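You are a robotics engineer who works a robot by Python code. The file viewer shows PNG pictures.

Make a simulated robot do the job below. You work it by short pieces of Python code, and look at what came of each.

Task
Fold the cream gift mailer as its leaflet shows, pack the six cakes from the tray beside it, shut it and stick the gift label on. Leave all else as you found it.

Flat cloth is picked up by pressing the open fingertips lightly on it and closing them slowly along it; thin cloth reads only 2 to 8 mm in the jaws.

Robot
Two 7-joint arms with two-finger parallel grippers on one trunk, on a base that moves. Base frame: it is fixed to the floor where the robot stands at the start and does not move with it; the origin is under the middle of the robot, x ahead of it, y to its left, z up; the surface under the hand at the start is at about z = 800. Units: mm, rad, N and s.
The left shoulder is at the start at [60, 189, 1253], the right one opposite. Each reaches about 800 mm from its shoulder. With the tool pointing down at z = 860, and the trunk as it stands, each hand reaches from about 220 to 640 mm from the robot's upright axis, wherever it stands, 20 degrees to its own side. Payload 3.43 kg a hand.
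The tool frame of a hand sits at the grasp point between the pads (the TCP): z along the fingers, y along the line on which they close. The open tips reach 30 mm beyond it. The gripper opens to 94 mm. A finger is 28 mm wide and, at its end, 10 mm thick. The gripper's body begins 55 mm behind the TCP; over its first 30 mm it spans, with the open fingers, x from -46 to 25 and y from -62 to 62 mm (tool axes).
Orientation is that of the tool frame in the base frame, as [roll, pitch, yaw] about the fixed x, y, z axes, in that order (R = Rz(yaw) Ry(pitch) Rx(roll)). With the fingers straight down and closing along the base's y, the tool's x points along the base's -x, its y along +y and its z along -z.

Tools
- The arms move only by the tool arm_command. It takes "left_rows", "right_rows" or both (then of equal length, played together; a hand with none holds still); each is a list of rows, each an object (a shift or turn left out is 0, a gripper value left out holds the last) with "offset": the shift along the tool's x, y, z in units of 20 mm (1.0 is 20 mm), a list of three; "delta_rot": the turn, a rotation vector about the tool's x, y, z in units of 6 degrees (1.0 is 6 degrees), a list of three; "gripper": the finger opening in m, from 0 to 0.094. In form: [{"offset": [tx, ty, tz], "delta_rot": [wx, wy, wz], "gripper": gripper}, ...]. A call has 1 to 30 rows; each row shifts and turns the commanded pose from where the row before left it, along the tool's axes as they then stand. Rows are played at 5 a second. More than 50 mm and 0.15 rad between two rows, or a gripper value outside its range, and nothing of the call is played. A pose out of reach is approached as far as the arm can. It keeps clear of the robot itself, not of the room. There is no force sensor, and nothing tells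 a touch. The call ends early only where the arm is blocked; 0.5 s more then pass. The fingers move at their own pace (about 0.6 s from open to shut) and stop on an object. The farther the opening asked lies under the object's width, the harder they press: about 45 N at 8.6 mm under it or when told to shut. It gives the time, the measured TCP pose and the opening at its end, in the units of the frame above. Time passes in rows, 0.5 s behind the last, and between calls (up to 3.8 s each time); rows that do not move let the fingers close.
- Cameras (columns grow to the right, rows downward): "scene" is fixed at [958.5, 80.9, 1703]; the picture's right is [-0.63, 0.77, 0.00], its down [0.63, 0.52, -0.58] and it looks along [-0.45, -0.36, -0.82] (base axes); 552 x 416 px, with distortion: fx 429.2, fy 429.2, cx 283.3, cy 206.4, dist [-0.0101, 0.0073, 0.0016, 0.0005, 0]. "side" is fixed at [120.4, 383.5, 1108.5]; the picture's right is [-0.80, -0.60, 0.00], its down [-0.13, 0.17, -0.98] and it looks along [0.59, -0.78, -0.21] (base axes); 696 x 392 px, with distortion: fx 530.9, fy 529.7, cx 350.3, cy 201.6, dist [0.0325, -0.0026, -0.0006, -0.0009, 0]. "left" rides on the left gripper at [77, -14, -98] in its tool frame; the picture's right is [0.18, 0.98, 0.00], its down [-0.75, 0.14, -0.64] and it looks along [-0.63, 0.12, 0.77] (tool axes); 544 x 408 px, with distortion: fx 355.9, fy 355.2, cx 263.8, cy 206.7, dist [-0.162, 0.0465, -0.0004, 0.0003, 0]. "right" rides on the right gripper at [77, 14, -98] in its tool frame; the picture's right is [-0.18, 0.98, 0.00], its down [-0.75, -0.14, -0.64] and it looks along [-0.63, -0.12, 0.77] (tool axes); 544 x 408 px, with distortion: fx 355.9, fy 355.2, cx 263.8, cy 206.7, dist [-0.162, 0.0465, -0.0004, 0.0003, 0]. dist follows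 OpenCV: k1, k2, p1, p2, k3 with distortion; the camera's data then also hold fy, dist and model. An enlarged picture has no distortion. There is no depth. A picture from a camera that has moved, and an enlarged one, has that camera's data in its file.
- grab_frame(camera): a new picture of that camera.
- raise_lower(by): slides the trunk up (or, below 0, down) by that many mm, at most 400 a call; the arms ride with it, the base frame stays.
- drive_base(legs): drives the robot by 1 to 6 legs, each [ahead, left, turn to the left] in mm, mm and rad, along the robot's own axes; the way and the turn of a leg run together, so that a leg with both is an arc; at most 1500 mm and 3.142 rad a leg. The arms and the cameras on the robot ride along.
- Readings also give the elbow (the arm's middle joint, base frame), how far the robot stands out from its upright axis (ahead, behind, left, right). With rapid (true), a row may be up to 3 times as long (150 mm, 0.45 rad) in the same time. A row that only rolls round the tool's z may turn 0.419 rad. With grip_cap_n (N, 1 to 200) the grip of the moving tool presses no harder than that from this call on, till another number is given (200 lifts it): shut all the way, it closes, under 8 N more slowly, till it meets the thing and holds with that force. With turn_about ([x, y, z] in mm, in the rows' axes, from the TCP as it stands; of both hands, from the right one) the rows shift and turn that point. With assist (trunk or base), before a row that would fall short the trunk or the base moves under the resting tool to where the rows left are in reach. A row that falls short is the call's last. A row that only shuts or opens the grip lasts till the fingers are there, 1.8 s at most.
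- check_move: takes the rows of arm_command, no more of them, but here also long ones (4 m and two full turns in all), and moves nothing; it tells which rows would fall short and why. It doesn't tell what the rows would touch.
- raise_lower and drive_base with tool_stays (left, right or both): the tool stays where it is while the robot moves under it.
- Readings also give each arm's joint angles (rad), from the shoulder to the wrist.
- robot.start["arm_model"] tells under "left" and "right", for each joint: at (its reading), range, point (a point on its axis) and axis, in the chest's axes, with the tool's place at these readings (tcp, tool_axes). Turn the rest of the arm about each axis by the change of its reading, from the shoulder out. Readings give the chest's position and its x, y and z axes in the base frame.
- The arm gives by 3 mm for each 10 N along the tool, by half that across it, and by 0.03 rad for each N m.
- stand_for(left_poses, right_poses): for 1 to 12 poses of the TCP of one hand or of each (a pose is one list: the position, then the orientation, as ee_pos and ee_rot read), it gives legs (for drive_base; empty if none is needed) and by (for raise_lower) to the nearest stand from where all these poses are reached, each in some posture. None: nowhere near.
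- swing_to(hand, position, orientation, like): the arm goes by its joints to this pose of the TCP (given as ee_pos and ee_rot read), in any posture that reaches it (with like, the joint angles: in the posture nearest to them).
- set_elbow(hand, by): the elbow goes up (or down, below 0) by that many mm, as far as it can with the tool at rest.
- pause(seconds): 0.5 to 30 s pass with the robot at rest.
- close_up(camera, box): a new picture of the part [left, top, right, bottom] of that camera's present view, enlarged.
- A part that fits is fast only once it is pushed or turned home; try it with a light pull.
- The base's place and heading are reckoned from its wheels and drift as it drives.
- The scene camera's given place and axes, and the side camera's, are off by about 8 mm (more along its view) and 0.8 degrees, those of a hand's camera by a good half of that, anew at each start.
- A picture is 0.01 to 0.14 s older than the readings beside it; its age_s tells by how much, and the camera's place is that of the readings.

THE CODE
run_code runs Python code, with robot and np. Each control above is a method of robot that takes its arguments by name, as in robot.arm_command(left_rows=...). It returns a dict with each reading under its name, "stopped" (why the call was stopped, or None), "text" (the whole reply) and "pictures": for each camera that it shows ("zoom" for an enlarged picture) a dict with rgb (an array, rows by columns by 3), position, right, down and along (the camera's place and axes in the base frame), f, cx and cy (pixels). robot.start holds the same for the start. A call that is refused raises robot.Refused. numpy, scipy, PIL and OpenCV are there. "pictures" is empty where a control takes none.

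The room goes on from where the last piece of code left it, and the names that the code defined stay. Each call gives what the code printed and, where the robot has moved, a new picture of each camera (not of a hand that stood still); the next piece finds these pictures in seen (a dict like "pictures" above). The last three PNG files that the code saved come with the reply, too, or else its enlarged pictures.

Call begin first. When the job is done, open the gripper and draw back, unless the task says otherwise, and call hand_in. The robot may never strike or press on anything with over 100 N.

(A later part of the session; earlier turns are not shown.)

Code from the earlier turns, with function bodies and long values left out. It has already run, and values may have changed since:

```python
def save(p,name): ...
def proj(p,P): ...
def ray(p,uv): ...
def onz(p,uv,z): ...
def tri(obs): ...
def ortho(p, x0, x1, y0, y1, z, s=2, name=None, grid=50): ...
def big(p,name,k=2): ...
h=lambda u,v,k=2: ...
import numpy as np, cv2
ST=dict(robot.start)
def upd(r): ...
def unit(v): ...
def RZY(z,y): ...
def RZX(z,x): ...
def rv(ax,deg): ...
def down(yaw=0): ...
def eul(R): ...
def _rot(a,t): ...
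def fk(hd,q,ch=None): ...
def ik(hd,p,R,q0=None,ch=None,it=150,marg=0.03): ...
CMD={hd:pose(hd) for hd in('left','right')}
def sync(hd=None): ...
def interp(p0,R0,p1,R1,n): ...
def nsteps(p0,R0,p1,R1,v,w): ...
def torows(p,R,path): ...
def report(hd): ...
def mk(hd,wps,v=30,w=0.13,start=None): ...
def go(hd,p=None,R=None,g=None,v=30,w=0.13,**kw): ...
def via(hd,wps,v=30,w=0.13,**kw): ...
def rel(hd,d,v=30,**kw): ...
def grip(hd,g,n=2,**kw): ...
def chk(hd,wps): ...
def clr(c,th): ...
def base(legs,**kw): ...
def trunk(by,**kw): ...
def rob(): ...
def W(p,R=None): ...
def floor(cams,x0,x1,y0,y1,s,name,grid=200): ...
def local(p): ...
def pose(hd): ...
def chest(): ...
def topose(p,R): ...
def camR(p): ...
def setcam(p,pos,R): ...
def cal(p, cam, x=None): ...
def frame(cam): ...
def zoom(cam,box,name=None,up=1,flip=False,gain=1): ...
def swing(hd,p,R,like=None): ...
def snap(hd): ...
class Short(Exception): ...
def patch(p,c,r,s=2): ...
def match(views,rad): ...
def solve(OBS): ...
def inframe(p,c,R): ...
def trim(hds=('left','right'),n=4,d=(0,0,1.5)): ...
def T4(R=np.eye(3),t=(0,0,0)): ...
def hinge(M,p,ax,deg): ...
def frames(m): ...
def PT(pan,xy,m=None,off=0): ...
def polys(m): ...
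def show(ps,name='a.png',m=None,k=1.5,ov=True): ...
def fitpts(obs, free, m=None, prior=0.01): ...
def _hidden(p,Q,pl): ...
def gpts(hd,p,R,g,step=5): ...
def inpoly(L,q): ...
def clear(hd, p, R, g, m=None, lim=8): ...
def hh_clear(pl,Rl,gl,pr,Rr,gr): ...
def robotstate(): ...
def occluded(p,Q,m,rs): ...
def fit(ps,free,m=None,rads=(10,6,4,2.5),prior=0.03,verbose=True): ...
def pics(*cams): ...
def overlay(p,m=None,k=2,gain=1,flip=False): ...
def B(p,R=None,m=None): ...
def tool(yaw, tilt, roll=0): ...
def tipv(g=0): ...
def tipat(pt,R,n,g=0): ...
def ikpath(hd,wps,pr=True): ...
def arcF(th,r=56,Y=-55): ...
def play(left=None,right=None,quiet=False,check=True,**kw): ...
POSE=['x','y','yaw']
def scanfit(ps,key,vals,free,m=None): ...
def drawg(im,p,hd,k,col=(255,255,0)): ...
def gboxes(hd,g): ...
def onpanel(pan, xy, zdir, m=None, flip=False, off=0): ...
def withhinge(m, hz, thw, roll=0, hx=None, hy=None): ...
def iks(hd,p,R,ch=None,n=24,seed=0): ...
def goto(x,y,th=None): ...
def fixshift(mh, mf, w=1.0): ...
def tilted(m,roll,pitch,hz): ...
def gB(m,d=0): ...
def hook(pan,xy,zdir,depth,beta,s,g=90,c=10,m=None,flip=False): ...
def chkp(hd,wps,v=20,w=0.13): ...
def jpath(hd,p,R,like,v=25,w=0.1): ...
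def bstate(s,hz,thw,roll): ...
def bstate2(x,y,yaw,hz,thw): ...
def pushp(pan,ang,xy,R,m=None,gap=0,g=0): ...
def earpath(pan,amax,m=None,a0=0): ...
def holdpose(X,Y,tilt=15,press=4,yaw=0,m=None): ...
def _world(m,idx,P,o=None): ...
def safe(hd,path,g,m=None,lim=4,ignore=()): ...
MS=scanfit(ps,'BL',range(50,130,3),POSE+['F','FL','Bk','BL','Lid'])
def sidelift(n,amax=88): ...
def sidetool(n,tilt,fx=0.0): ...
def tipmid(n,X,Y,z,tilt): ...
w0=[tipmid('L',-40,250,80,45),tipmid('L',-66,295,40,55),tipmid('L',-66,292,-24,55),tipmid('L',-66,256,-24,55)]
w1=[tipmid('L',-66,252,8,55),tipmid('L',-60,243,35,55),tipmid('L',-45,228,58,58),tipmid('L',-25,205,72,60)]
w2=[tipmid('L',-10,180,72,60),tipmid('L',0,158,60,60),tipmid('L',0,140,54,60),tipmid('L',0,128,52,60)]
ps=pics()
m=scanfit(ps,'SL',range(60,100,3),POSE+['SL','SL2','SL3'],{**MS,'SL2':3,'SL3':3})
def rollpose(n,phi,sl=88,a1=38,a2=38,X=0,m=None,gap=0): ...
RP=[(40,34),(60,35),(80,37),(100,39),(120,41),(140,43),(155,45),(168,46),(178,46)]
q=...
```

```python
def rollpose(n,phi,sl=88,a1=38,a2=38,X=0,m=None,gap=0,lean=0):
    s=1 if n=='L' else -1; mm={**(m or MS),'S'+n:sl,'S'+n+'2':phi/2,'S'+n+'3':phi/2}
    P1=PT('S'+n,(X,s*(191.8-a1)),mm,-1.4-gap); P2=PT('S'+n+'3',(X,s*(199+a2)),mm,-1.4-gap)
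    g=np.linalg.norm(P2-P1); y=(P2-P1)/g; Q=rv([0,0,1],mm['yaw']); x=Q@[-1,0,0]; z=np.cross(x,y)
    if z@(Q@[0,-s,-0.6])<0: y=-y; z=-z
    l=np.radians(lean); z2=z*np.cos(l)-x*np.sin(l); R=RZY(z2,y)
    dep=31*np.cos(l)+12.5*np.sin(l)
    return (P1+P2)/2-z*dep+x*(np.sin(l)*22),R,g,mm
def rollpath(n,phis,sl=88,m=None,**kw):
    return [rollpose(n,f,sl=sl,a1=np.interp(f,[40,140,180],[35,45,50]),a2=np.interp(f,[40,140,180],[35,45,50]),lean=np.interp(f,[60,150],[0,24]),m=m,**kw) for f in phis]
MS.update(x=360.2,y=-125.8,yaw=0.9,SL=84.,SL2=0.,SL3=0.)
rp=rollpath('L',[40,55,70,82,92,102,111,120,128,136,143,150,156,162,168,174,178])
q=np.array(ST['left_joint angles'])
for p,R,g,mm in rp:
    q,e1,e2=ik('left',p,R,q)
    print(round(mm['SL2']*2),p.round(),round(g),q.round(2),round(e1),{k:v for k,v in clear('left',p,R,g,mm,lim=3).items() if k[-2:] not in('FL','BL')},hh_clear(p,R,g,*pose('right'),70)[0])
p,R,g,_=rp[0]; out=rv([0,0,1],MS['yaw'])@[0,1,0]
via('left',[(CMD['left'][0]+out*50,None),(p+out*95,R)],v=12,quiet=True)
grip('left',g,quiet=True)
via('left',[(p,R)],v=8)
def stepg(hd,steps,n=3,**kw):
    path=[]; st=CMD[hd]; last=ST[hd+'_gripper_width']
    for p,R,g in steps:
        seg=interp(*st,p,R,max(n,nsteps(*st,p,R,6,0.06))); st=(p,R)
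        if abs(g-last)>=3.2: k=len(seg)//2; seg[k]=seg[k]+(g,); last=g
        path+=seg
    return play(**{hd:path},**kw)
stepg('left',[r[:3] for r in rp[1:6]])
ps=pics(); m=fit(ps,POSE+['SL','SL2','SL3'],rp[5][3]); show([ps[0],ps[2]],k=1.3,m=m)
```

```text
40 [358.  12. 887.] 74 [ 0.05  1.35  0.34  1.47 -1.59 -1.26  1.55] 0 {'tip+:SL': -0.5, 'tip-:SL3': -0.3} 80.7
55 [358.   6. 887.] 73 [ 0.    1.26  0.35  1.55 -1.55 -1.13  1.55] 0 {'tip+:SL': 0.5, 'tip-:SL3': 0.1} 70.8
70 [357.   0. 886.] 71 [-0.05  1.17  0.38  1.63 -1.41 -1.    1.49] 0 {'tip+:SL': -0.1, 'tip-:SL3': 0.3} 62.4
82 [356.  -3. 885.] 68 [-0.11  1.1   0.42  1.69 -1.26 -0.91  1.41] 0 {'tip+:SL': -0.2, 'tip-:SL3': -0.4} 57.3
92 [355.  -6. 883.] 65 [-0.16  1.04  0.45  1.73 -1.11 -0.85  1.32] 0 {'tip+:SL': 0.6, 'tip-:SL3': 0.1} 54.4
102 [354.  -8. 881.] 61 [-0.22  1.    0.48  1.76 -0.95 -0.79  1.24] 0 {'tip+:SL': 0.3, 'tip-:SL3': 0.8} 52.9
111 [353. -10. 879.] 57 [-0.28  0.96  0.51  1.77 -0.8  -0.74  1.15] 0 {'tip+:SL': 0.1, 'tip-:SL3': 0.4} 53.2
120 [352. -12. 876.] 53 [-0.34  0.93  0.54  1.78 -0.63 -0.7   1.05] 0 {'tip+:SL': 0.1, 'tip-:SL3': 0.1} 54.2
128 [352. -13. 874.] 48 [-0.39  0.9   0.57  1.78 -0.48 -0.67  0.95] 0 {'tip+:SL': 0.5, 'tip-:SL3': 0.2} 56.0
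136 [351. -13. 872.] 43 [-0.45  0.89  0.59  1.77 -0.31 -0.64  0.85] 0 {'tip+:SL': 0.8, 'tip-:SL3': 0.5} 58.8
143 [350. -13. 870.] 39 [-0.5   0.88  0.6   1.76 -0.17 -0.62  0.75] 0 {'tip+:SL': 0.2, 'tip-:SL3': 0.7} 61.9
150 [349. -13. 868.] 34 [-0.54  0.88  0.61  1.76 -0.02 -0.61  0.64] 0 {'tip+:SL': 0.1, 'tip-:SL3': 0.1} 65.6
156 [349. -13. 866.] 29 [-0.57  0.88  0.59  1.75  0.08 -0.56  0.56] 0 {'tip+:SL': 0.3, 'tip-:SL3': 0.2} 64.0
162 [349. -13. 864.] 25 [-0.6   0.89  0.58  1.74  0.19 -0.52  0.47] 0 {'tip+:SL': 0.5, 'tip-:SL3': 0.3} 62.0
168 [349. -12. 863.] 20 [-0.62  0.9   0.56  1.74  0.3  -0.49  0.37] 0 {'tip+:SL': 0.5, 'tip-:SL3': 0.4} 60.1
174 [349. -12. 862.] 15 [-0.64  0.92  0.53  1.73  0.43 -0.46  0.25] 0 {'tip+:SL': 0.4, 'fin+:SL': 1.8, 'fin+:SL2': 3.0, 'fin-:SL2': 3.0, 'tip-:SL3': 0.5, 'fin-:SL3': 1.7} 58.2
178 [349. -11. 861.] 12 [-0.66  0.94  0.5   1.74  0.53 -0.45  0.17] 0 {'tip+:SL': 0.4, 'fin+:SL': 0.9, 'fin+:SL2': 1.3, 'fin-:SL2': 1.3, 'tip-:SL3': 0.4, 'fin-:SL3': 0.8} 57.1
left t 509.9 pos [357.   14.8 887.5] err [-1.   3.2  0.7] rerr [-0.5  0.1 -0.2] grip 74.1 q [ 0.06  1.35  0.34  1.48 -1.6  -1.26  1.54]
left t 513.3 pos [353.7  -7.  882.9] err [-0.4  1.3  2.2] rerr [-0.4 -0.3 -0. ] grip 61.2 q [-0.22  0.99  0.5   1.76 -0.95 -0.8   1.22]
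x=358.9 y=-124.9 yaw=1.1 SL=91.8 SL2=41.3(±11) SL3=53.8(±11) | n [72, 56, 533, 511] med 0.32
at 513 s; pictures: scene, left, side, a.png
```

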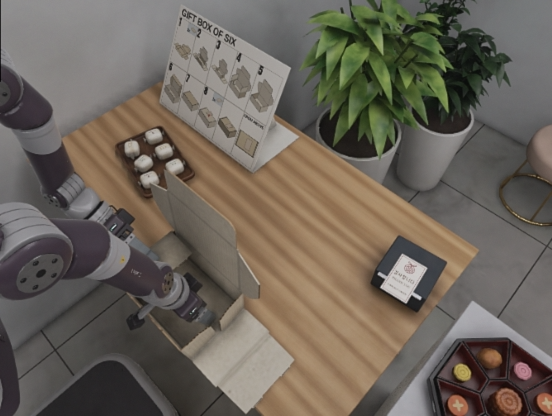

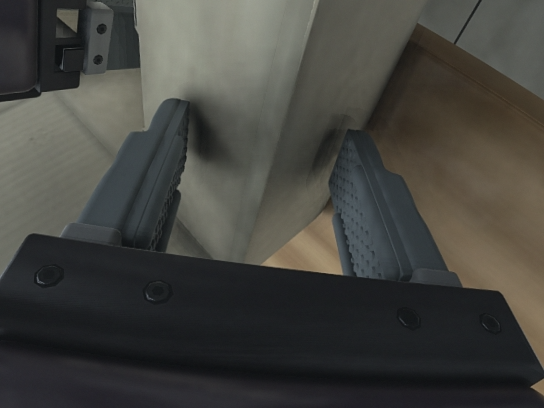

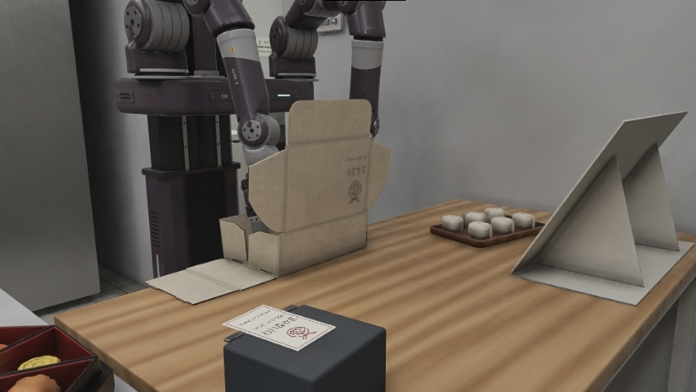

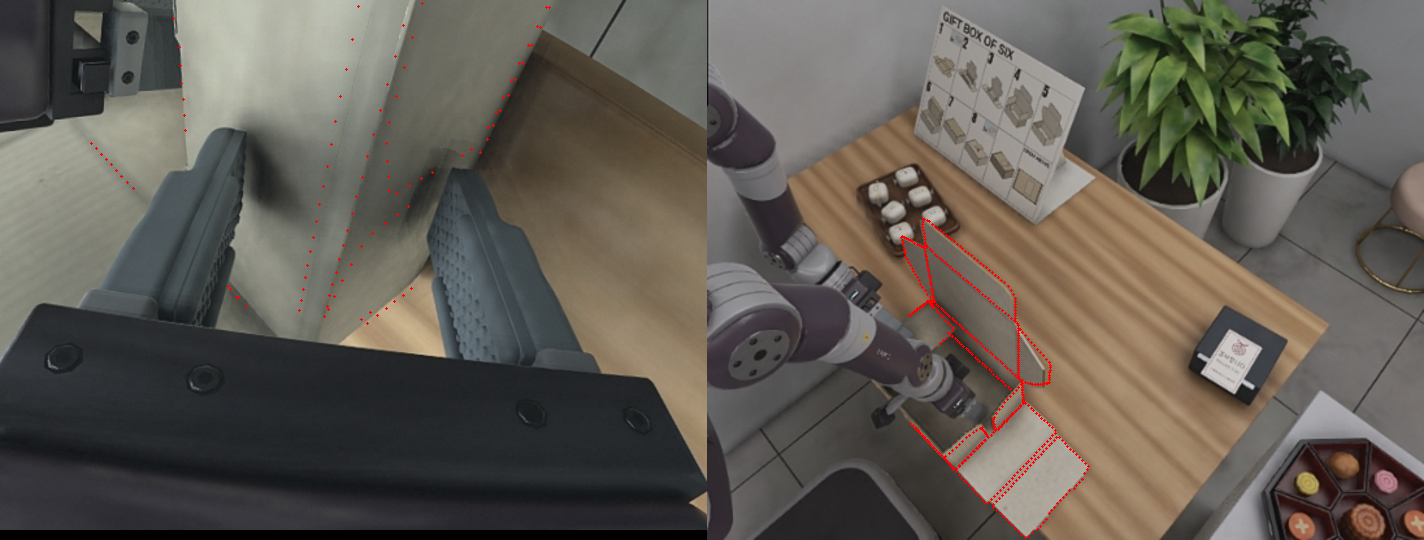

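```python
MS.update(x=359.5,y=-125.3,yaw=1.0)
rp=rollpath('L',[111,120,128,136,143,150,156,162,168,174,178])
stepg('left',[r[:3] for r in rp[:6]])
ps=pics(); m=fit(ps,POSE+['SL','SL2','SL3'],rp[5][3])
z=pics(('scene',[130,215,230,300]))[0]
show([ps[0],z],k=1.3,m=m)
```

```text
left t 517.2 pos [346.1 -12.6 868.7] err [-2.5  0.3  1. ] rerr [-0.4 -0.1 -0.1] grip 34.0 q [-0.54  0.87  0.61  1.78 -0.02 -0.63  0.65]
x=358.7 y=-125.4 yaw=1.1 SL=88.8 SL2=106.7(±20) SL3=39.1(±20) | n [54, 49, 529, 503] med 0.36
at 517 s; pictures: scene, left, side, a.png
```

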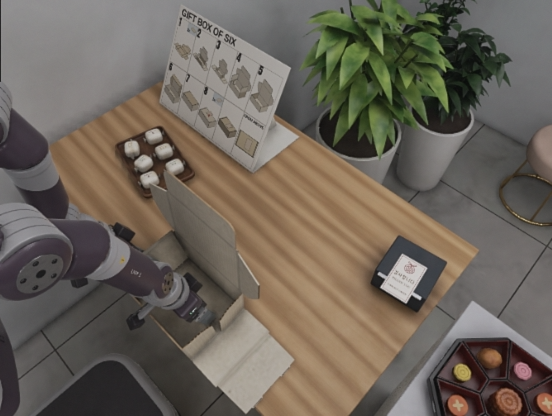

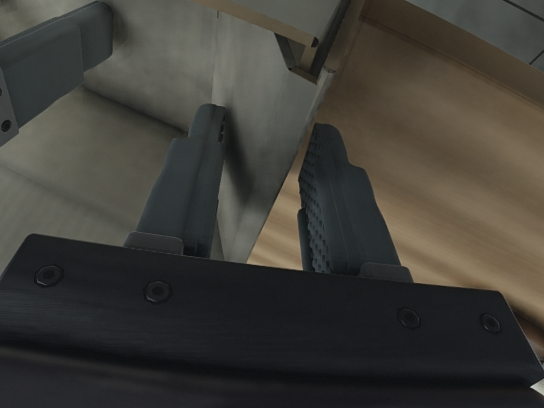

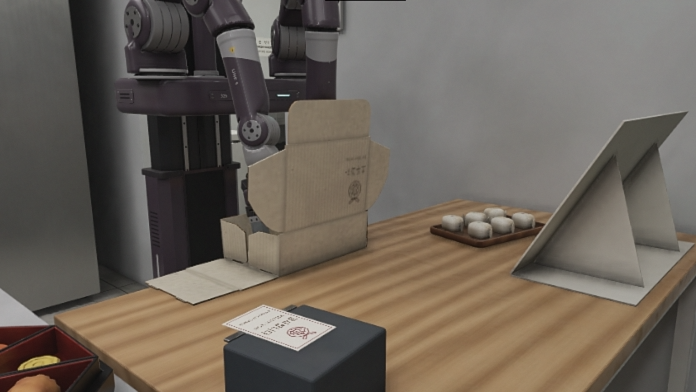

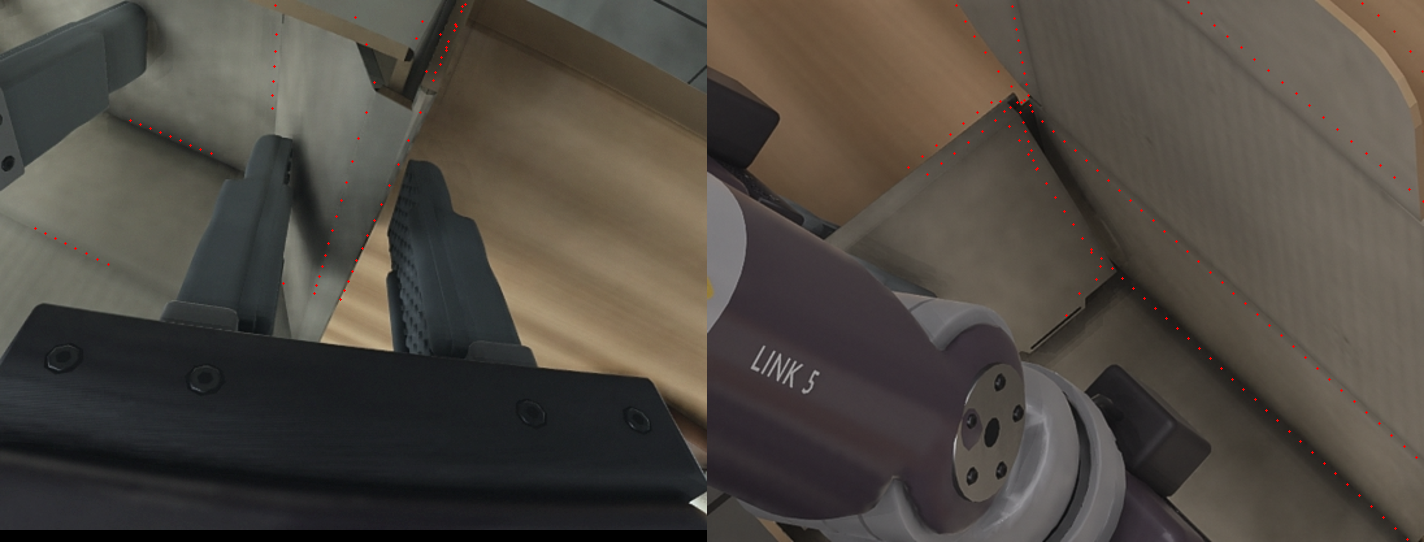

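```python
z=zoom('left',[240,0,380,105],'a.png',1.6,flip=True,gain=2.2)
```

```text
at 517 s; pictures: a.png
```

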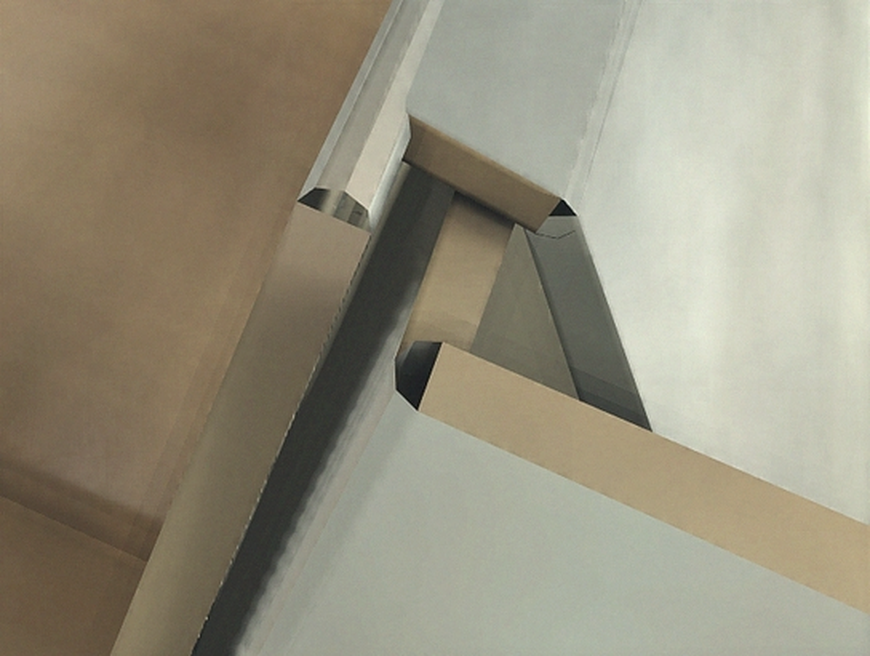

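```python
stepg('left',[r[:3] for r in rp[6:9]])
z1=zoom('scene',[150,235,215,285],'a.png',1.4,gain=1.4)
stepg('left',[r[:3] for r in rp[9:]])
z2=zoom('scene',[150,235,215,285],'b.png',1.4,gain=1.4)
z=zoom('left',[200,0,380,135],'c.png',1.4,flip=True,gain=2.2)
```

```text
left t 519.4 pos [346.6 -14.3 866.4] err [-2.  -2.3  3.4] rerr [-0.8 -0.2  0.1] grip 21.6 q [-0.62  0.89  0.56  1.76  0.28 -0.51  0.4 ]
left t 520.9 pos [347.1 -15.3 866.6] err [-1.4 -4.5  5.6] rerr [-2.5 -0.4 -0.4] grip 19.7 q [-0.65  0.91  0.53  1.76  0.41 -0.48  0.28]
at 521 s; pictures: scene, left, side, a.png, b.png, c.png
```

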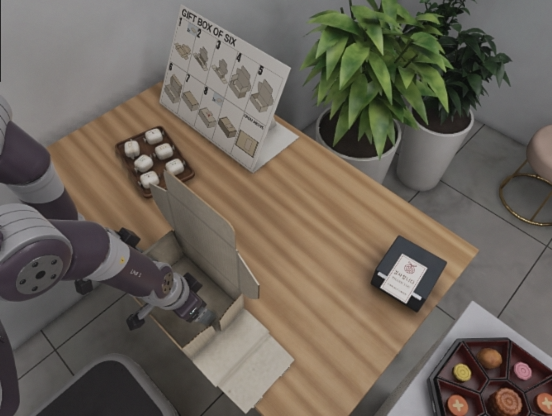

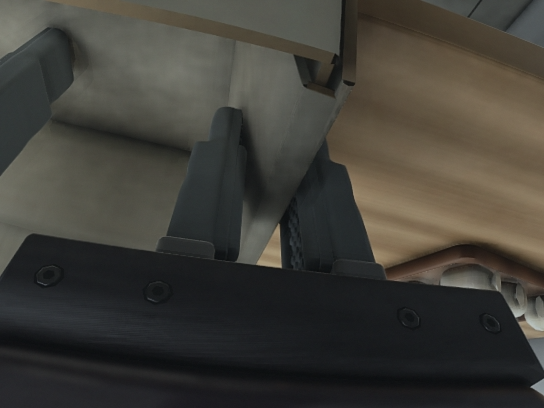

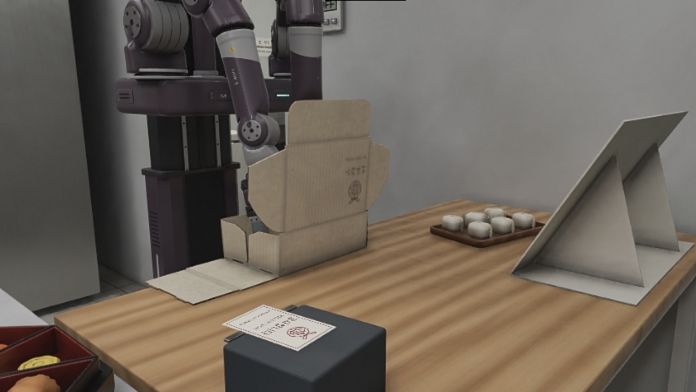

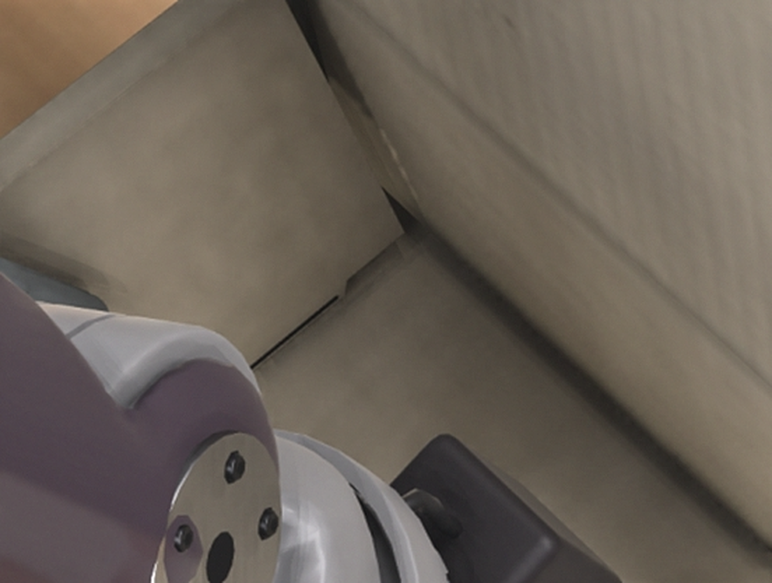

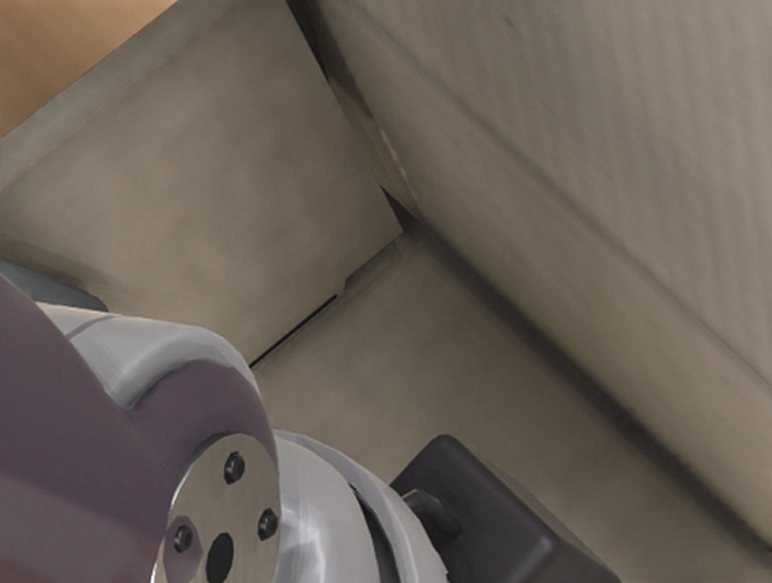

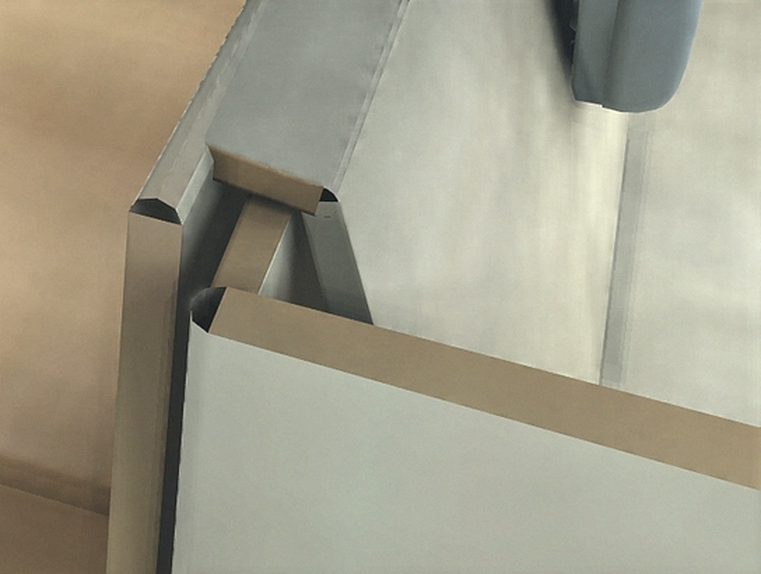

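```python
def tobox(P,m=None):
    m=m or MS; return rv([0,0,1],m['yaw']).T@(np.array(P)-[m['x'],m['y'],800])
ps=pics(); m=fit(ps[1:],POSE+['Bk','Lid','F'],{**MS,'SL':89,'SL2':90,'SL3':78})
for uv in[(255,369),(340,299),(403,232)]: print(tobox(onz(z2,h(*uv,1.4),801.8),m))
print(tobox(pose('left')[0],m))
p,R,g,_=rp[7]
stepg('left',[(p+[0,0,2],R,g+1)])
z1=zoom('scene',[150,235,215,285],'a.png',1.4,gain=1.4)
ps=pics(); m=fit(ps[1:],POSE+['Bk','Lid','F'],m)
```

```text
x=363.9 y=-124.5 yaw=-0.1 Bk=92.2 Lid=-8.6 F=88.7 | n [64, 562, 532] med 0.3
[27.834 84.222  1.8  ]
[49.534 84.477  1.8  ]
[68.085 87.444  1.8  ]
[-16.937 109.188  66.6  ]
STOPPED stopped in row 3 (right hand): the arm was blocked; the commanded pose is now the measured one []
left t 521.9 pos [348.5 -11.9 863.4] err [-0.1  0.6 -3.1] rerr [ 3.3 -0.  -0.1] grip 25.8 q [-0.63  0.9   0.56  1.75  0.31 -0.51  0.37]
Traceback (most recent call last):
  File "code84", line 8, in <module>
    stepg('left',[(p+[0,0,2],R,g+1)])
    ~~~~~^^^^^^^^^^^^^^^^^^^^^^^^^^^^
  File "code80", line 28, in stepg
    return play(**{hd:path},**kw)
  File "code44", line 13, in play
    _play(quiet=quiet or i+30<n,**seg,**kw)
    ~~~~~^^^^^^^^^^^^^^^^^^^^^^^^^^^^^^^^^^
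Short
at 522 s; pictures: scene, left, side
```

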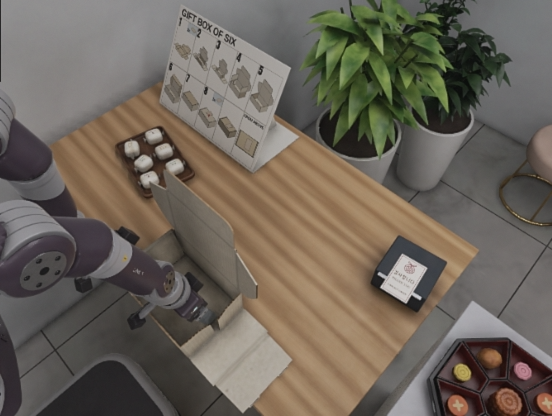

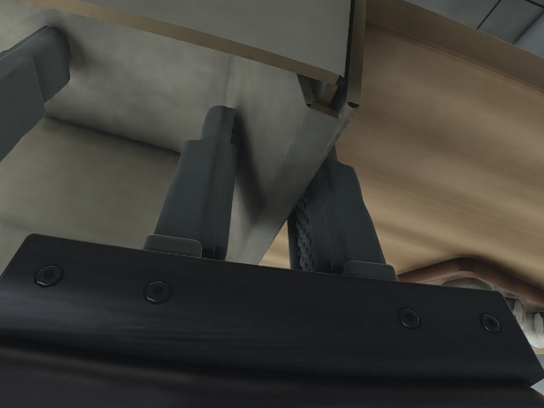

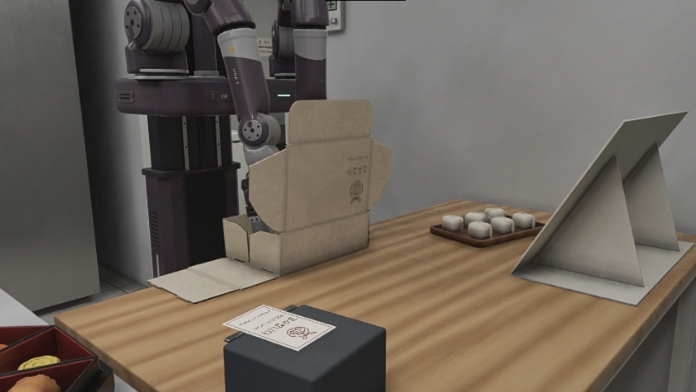

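```python
print(LAST['text']); report('right'); report('left')
for hd in('left','right'): print(fk(hd,ST[hd+'_joint angles'])[2].round())
ps=pics(); m=fit(ps,POSE+['Bk','Lid','F','SL','SL2','SL3'],{**m,'Bk':88,'Lid':-3}); show(ps[:2],k=1.3,m=m)
z1=zoom('scene',[120,215,260,330],'b.png',1.6,gain=1.4)
```

```text
t: 521.9
left_ee_pos: [386.4, -403.0, 863.4]
left_ee_rot: [-2.994, 0.416, -0.149]
left_gripper_width: 25.8
left_joint angles: [-0.627, 0.895, 0.56, 1.754, 0.307, -0.506, 0.374]
left_elbow: [471.6, -458.5, 1322.5]
right_ee_pos: [404.3, -249.7, 835.8]
right_ee_rot: [-3.141, 0.257, -0.212]
right_gripper_width: 70.1
right_joint angles: [-0.073, 0.375, 1.66, 0.82, -0.473, 0.031, 0.527]
right_elbow: [564.1, -279.6, 1284.8]
left joints allow a turn about the tool's z of: [3.316, -3.491]
trunk travel left (down, up): [-811.0, 179.0]
robot x, y, heading: [763.3, -501.4, 2.906]
stands out: [437.0, 251.0, 280.0, 260.0]
chest position: [762.6, -501.9, 1238.6]
chest axes: [[-0.974, 0.2266, -0.0014], [-0.2266, -0.974, 0.0007], [-0.0012, 0.001, 1.0]]
stopped in row 3 (right hand): the arm was blocked; the commanded pose is now the measured one
right t 521.9 pos [ 365.3 -165.3  835.8] err [3.2 1.  7.7] rerr [-0.   0.3 -0.1] grip 70.1 q [-0.07  0.38  1.66  0.82 -0.47  0.03  0.53]
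left t 521.9 pos [348.5 -11.9 863.4] err [0. 0. 0.] rerr [0. 0. 0.] grip 25.8 q [-0.63  0.9   0.56  1.75  0.31 -0.51  0.37]
[[  19.  190. 1139.]
 [  19.  190. 1239.]
 [ 119.  117. 1338.]
 [ 249.   22. 1322.]
 [ 273.    5. 1233.]
 [ 262.   12. 1050.]
 [ 291.    4.  987.]]
[[  17. -188. 1139.]
 [  17. -188. 1239.]
 [  75. -184. 1387.]
 [ 201. -175. 1285.]
 [ 259. -171. 1211.]
 [ 311. -167. 1035.]
 [ 329. -167.  967.]]
x=364.1 y=-120.9 yaw=-0.7 Bk=92.1 Lid=-8.4 F=89.3 SL=90.2 SL2=122.3(±7) SL3=37.9(±7) | n [61, 71, 545, 531] med 0.29
at 522 s; pictures: a.png, b.png
```

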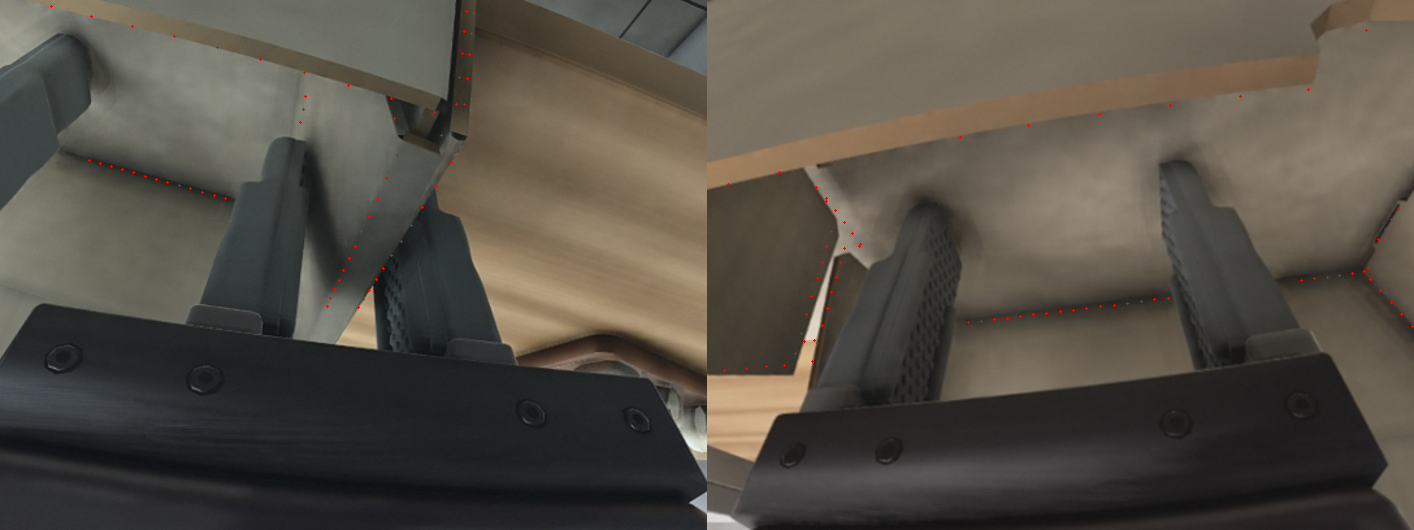

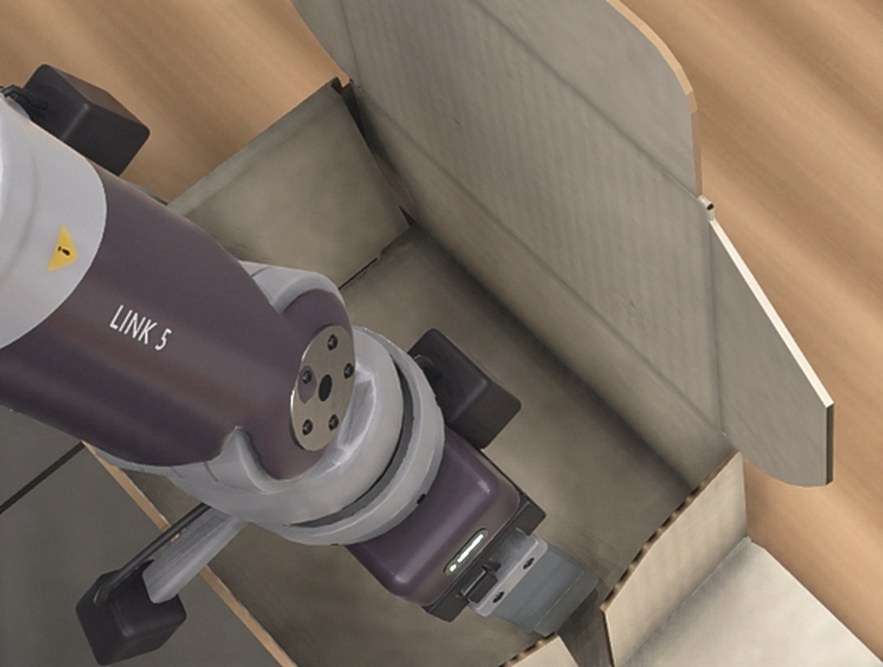

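```python
sync('right'); MS=m; MS.update(y=-122.0)
rel('right',[0,0,-3],quiet=True)
def pinchpose(n,g,ztip,lean=18,yout=121.6,X=0,tau=0,m=None):
    s=1 if n=='L' else -1; l=np.radians(lean); R=rv([1,0,0],-s*tau)@RZY([np.sin(l),0,-np.cos(l)],[0,1,0])
    tip=np.array([X,s*(yout-g/2),ztip+13*np.sin(l)])
    return B(tip-R[:,2]*32,R,m)+(g,)
st=[pinchpose('L',30,24,tau=4,lean=22,yout=120.5),pinchpose('L',35,17,lean=20,tau=1),pinchpose('L',40,10)]
for p,R,g in st: print(p.round(1),clear('left',p,R,g))
print(pose('left')[0])
stepg('left',st)
z1=zoom('scene',[120,215,260,330],'b.png',1.6,gain=1.4)
ps=pics(); m=fit(ps,POSE+['Bk','Lid','F','SL','SL2','SL3']); show(ps[:2],k=1.3,m=m)
```

```text
[353.5 -14.3 858.5] {'tip+:FL': 4.3, 'fin+:FL': 6.3, 'tip+:SL': 2.8, 'fin+:SL': 4.7, 'fin+:SL2': 6.7, 'tip-:SL3': 1.6}
[354.5 -17.2 851.5] {'tip+:FL': 5.7, 'fin+:FL': 6.2, 'tip+:SL': 4.1, 'fin+:SL': 4.7, 'fin+:SL2': 5.4, 'tip-:SL3': 2.5}
[355.6 -20.3 844.5] {'tip-:base': 6.9, 'tip+:FL': 5.7, 'fin+:FL': 5.7, 'tip+:SL': 4.1, 'fin+:SL': 4.3, 'fin+:SL2': 4.4, 'tip-:SL3': 4.8}
[348.233 -11.943 863.6  ]
left t 524.7 pos [354.2 -20.4 845.2] err [-1.4 -0.2  0.7] rerr [-0.1 -0.2 -0.3] grip 40.2 q [-0.65  1.04  0.37  1.7   0.69 -0.29 -0.05]
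x=364.1 y=-120.7 yaw=-0.7 Bk=92.4 Lid=-8.8 F=89.3 SL=89.2 SL2=132.1(±9) SL3=24.2(±10) | n [46, 70, 544, 532] med 0.29
at 525 s; pictures: scene, left, side, b.png, a.png
```

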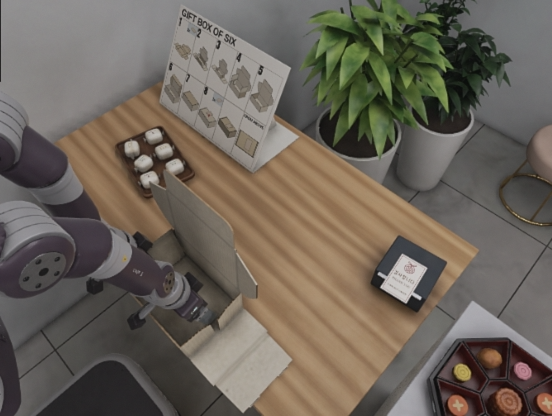

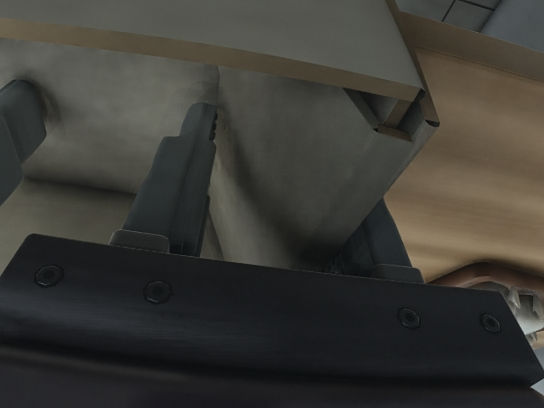

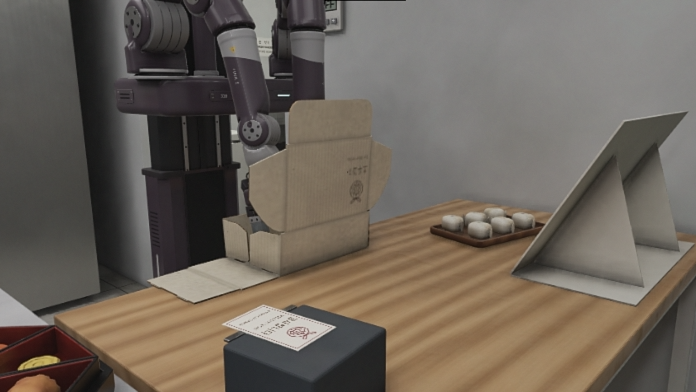

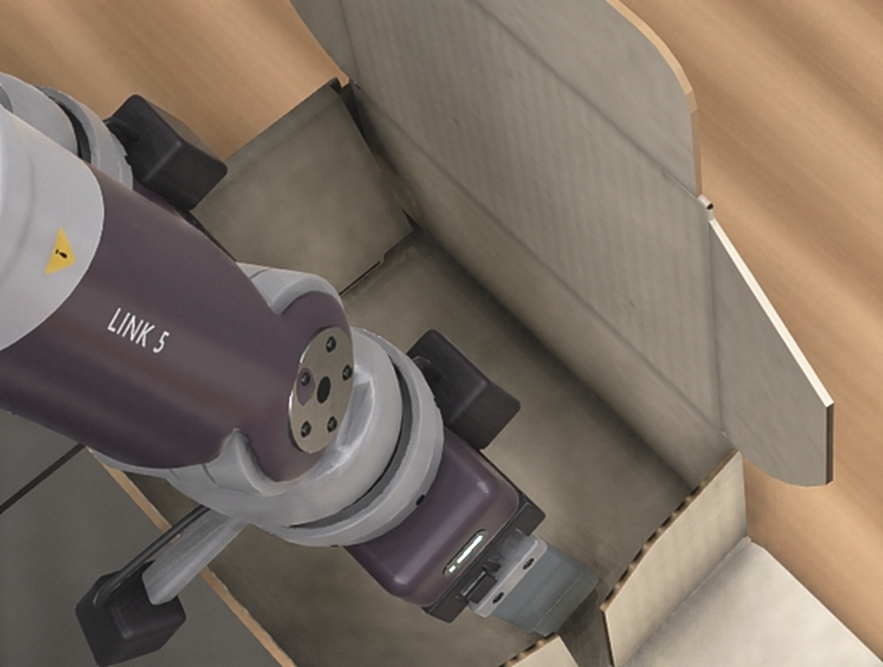

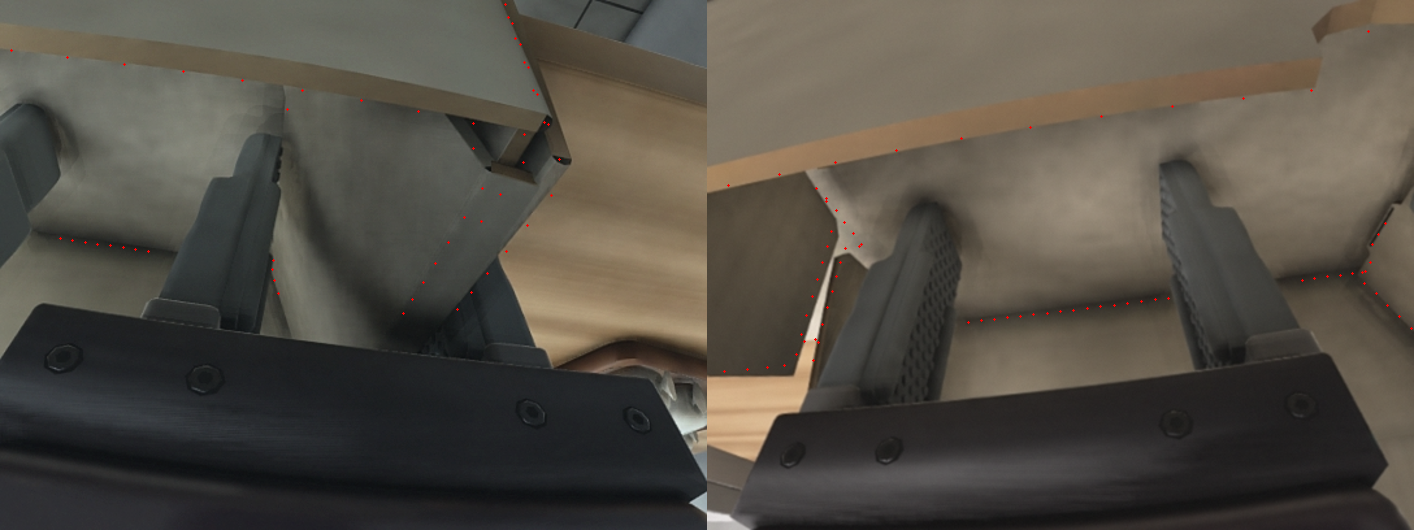

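```python
MS.update(x=364.1,y=-121.3,yaw=-0.7,Bk=90.,Lid=-6.,F=89.3,SL=89.,SL2=95.,SL3=65.)
p,R=CMD['right']
via('right',[(p-R[:,2]*95,R)],v=15)
for g in(35,30,25,20,15):
    p,R,_=pinchpose('L',g,10); stepg('left',[(p,R,g)],n=4)
    if ST['left_gripper_width']>g+4: break
z1=zoom('scene',[120,215,260,330],'b.png',1.6,gain=1.4)
z=zoom('left',[200,30,380,165],'c.png',1.4,flip=True,gain=2.2)
```

```text
right t 526.6 pos [ 339.5 -166.9  923.2] err [-1.6 -1.3 -1.5] rerr [ 0.2 -0.2 -0.3] grip 70.1 q [-0.08 -0.03  1.55  1.32 -0.43  0.04  0.5 ]
left t 527.8 pos [354.1 -18.5 844.9] err [-1.3 -1.4  0.4] rerr [ 0.2  0.3 -0.3] grip 34.3 q [-0.65  1.04  0.37  1.7   0.7  -0.29 -0.07]
left t 529.7 pos [353.5 -13.  845. ] err [-2.   1.6  0.5] rerr [-0.4  0.1 -0.1] grip 30.8 q [-0.64  1.03  0.39  1.7   0.65 -0.29 -0.02]
left t 530.8 pos [354.7 -12.7 845.1] err [-0.9 -0.6  0.6] rerr [-0.8  0.  -0.2] grip 27.0 q [-0.63  1.02  0.42  1.7   0.61 -0.3   0.01]
left t 532.3 pos [354.5 -10.  845. ] err [-1.1 -0.4  0.5] rerr [-0.9  0.  -0.1] grip 22.1 q [-0.62  1.01  0.42  1.7   0.59 -0.3   0.03]
left t 533.6 pos [354.2  -7.1 845.2] err [-1.4 -0.   0.7] rerr [-0.8  0.2 -0. ] grip 17.5 q [-0.62  1.01  0.43  1.7   0.58 -0.3   0.03]
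at 534 s; pictures: scene, right, left, side, b.png, c.png
```

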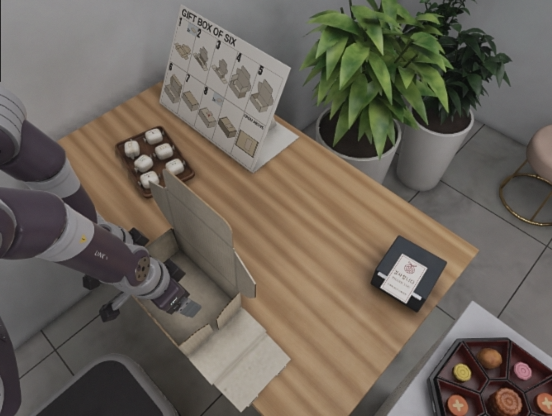

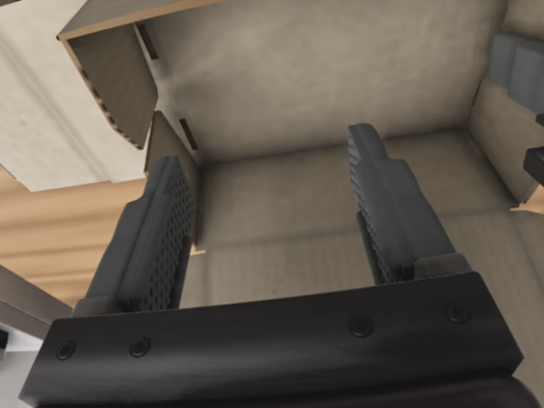

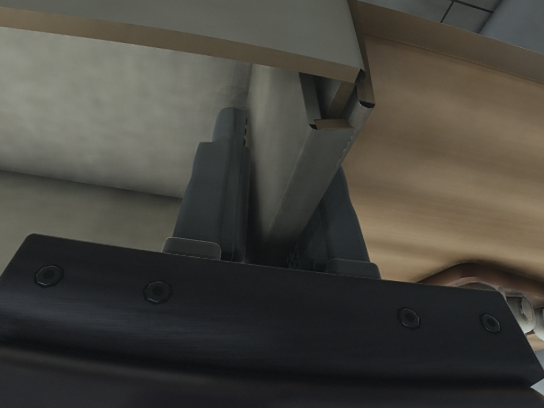

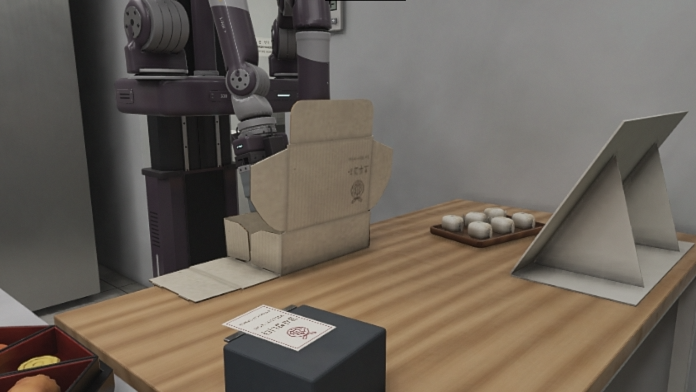

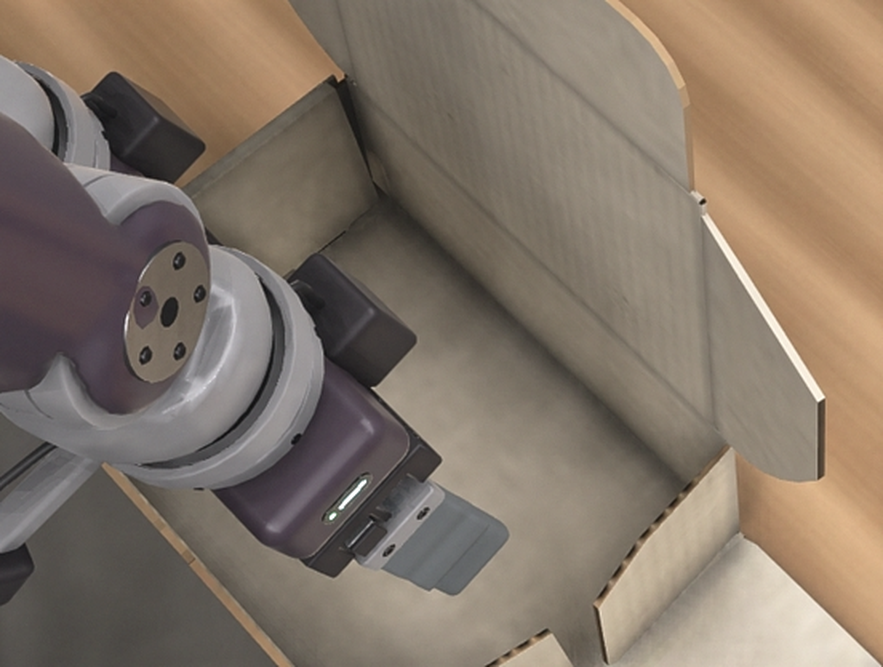

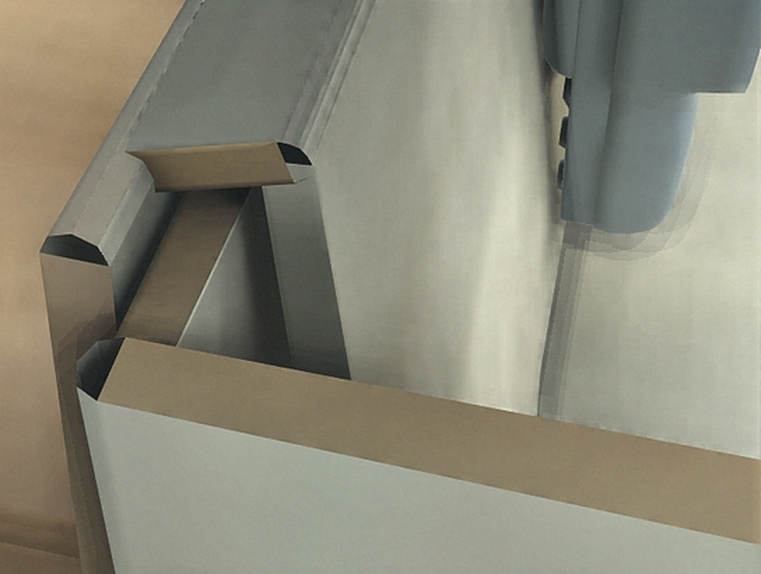

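```python
for g in(11,6):
    p,R,_=pinchpose('L',max(g,13),10); stepg('left',[(p,R,g)],n=4)
z1=zoom('right',[430,20,544,200],'b.png',1.6,flip=True,gain=1.5)
z=zoom('left',[200,30,380,165],'c.png',1.4,flip=True,gain=2.2)
```

```text
left t 534.9 pos [354.4  -6.  845.8] err [-1.3  0.1  1.3] rerr [-0.4  0.3 -0.1] grip 15.4 q [-0.62  1.01  0.42  1.7   0.6  -0.3   0.01]
left t 535.9 pos [352.4  -4.7 845.2] err [-3.2  1.4  0.7] rerr [-0.   0.  -0.1] grip 13.0 q [-0.62  1.01  0.42  1.71  0.62 -0.31 -0.01]
at 536 s; pictures: scene, left, side, b.png, c.png
```

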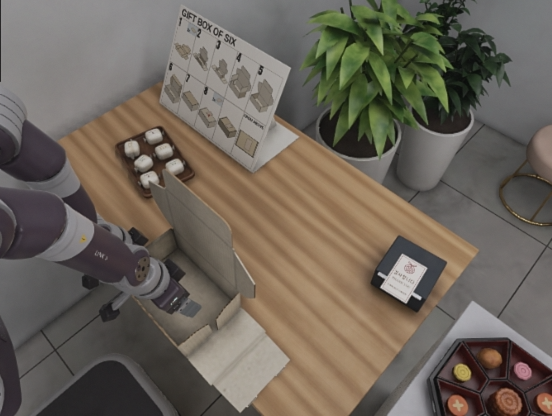

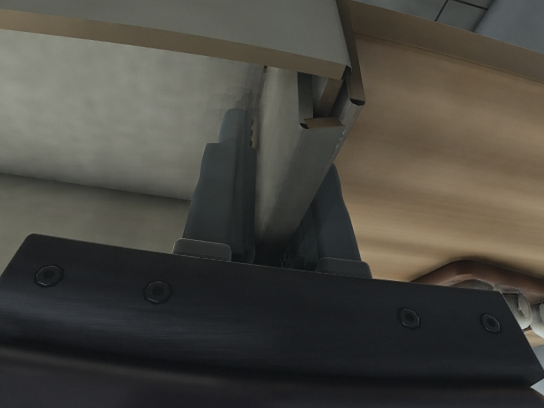

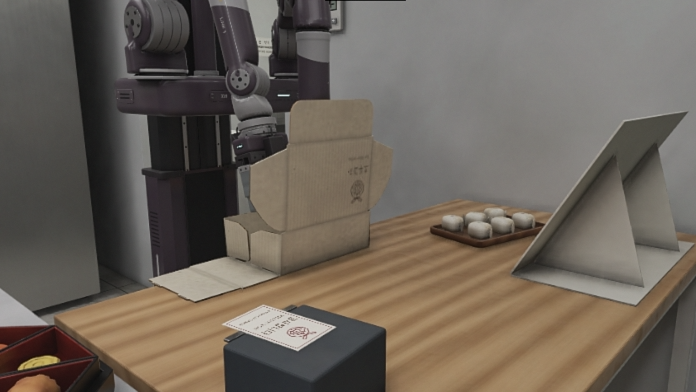

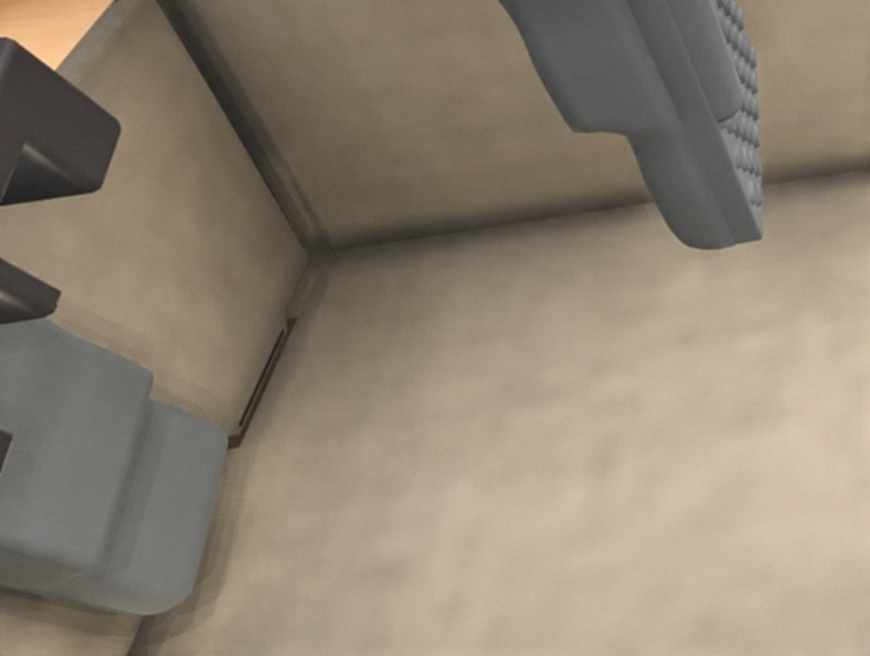

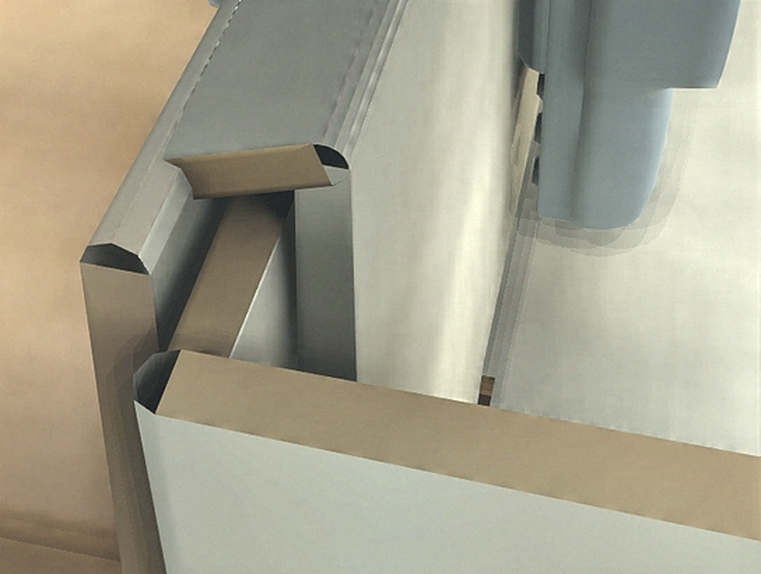

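```python
for g in(9.5,13):
    grip('left',g,n=3)
z1=zoom('right',[440,90,520,170],'a.png',1.3,flip=True,gain=1.5)
grip('left',16.5,n=3)
z1=zoom('right',[440,90,520,170],'b.png',1.3,flip=True,gain=1.5)
z=zoom('left',[200,30,380,165],'c.png',1.2,flip=True,gain=2.2)
```

```text
left t 536.7 pos [352.7  -5.1 845.2] err [-2.9  1.   0.7] rerr [-0.   0.  -0.1] grip 12.7 q [-0.62  1.02  0.41  1.71  0.62 -0.31 -0.01]
left t 537.8 pos [354.3  -5.9 845. ] err [-1.3  0.2  0.5] rerr [-0.   0.1 -0.1] grip 12.8 q [-0.62  1.02  0.41  1.7   0.62 -0.3  -0.02]
left t 539.2 pos [354.4  -6.  845.2] err [-1.3  0.1  0.7] rerr [ 0.1  0.1 -0.1] grip 16.6 q [-0.62  1.02  0.41  1.7   0.62 -0.3  -0.02]
at 539 s; pictures: scene, left, side, a.png, b.png, c.png
```

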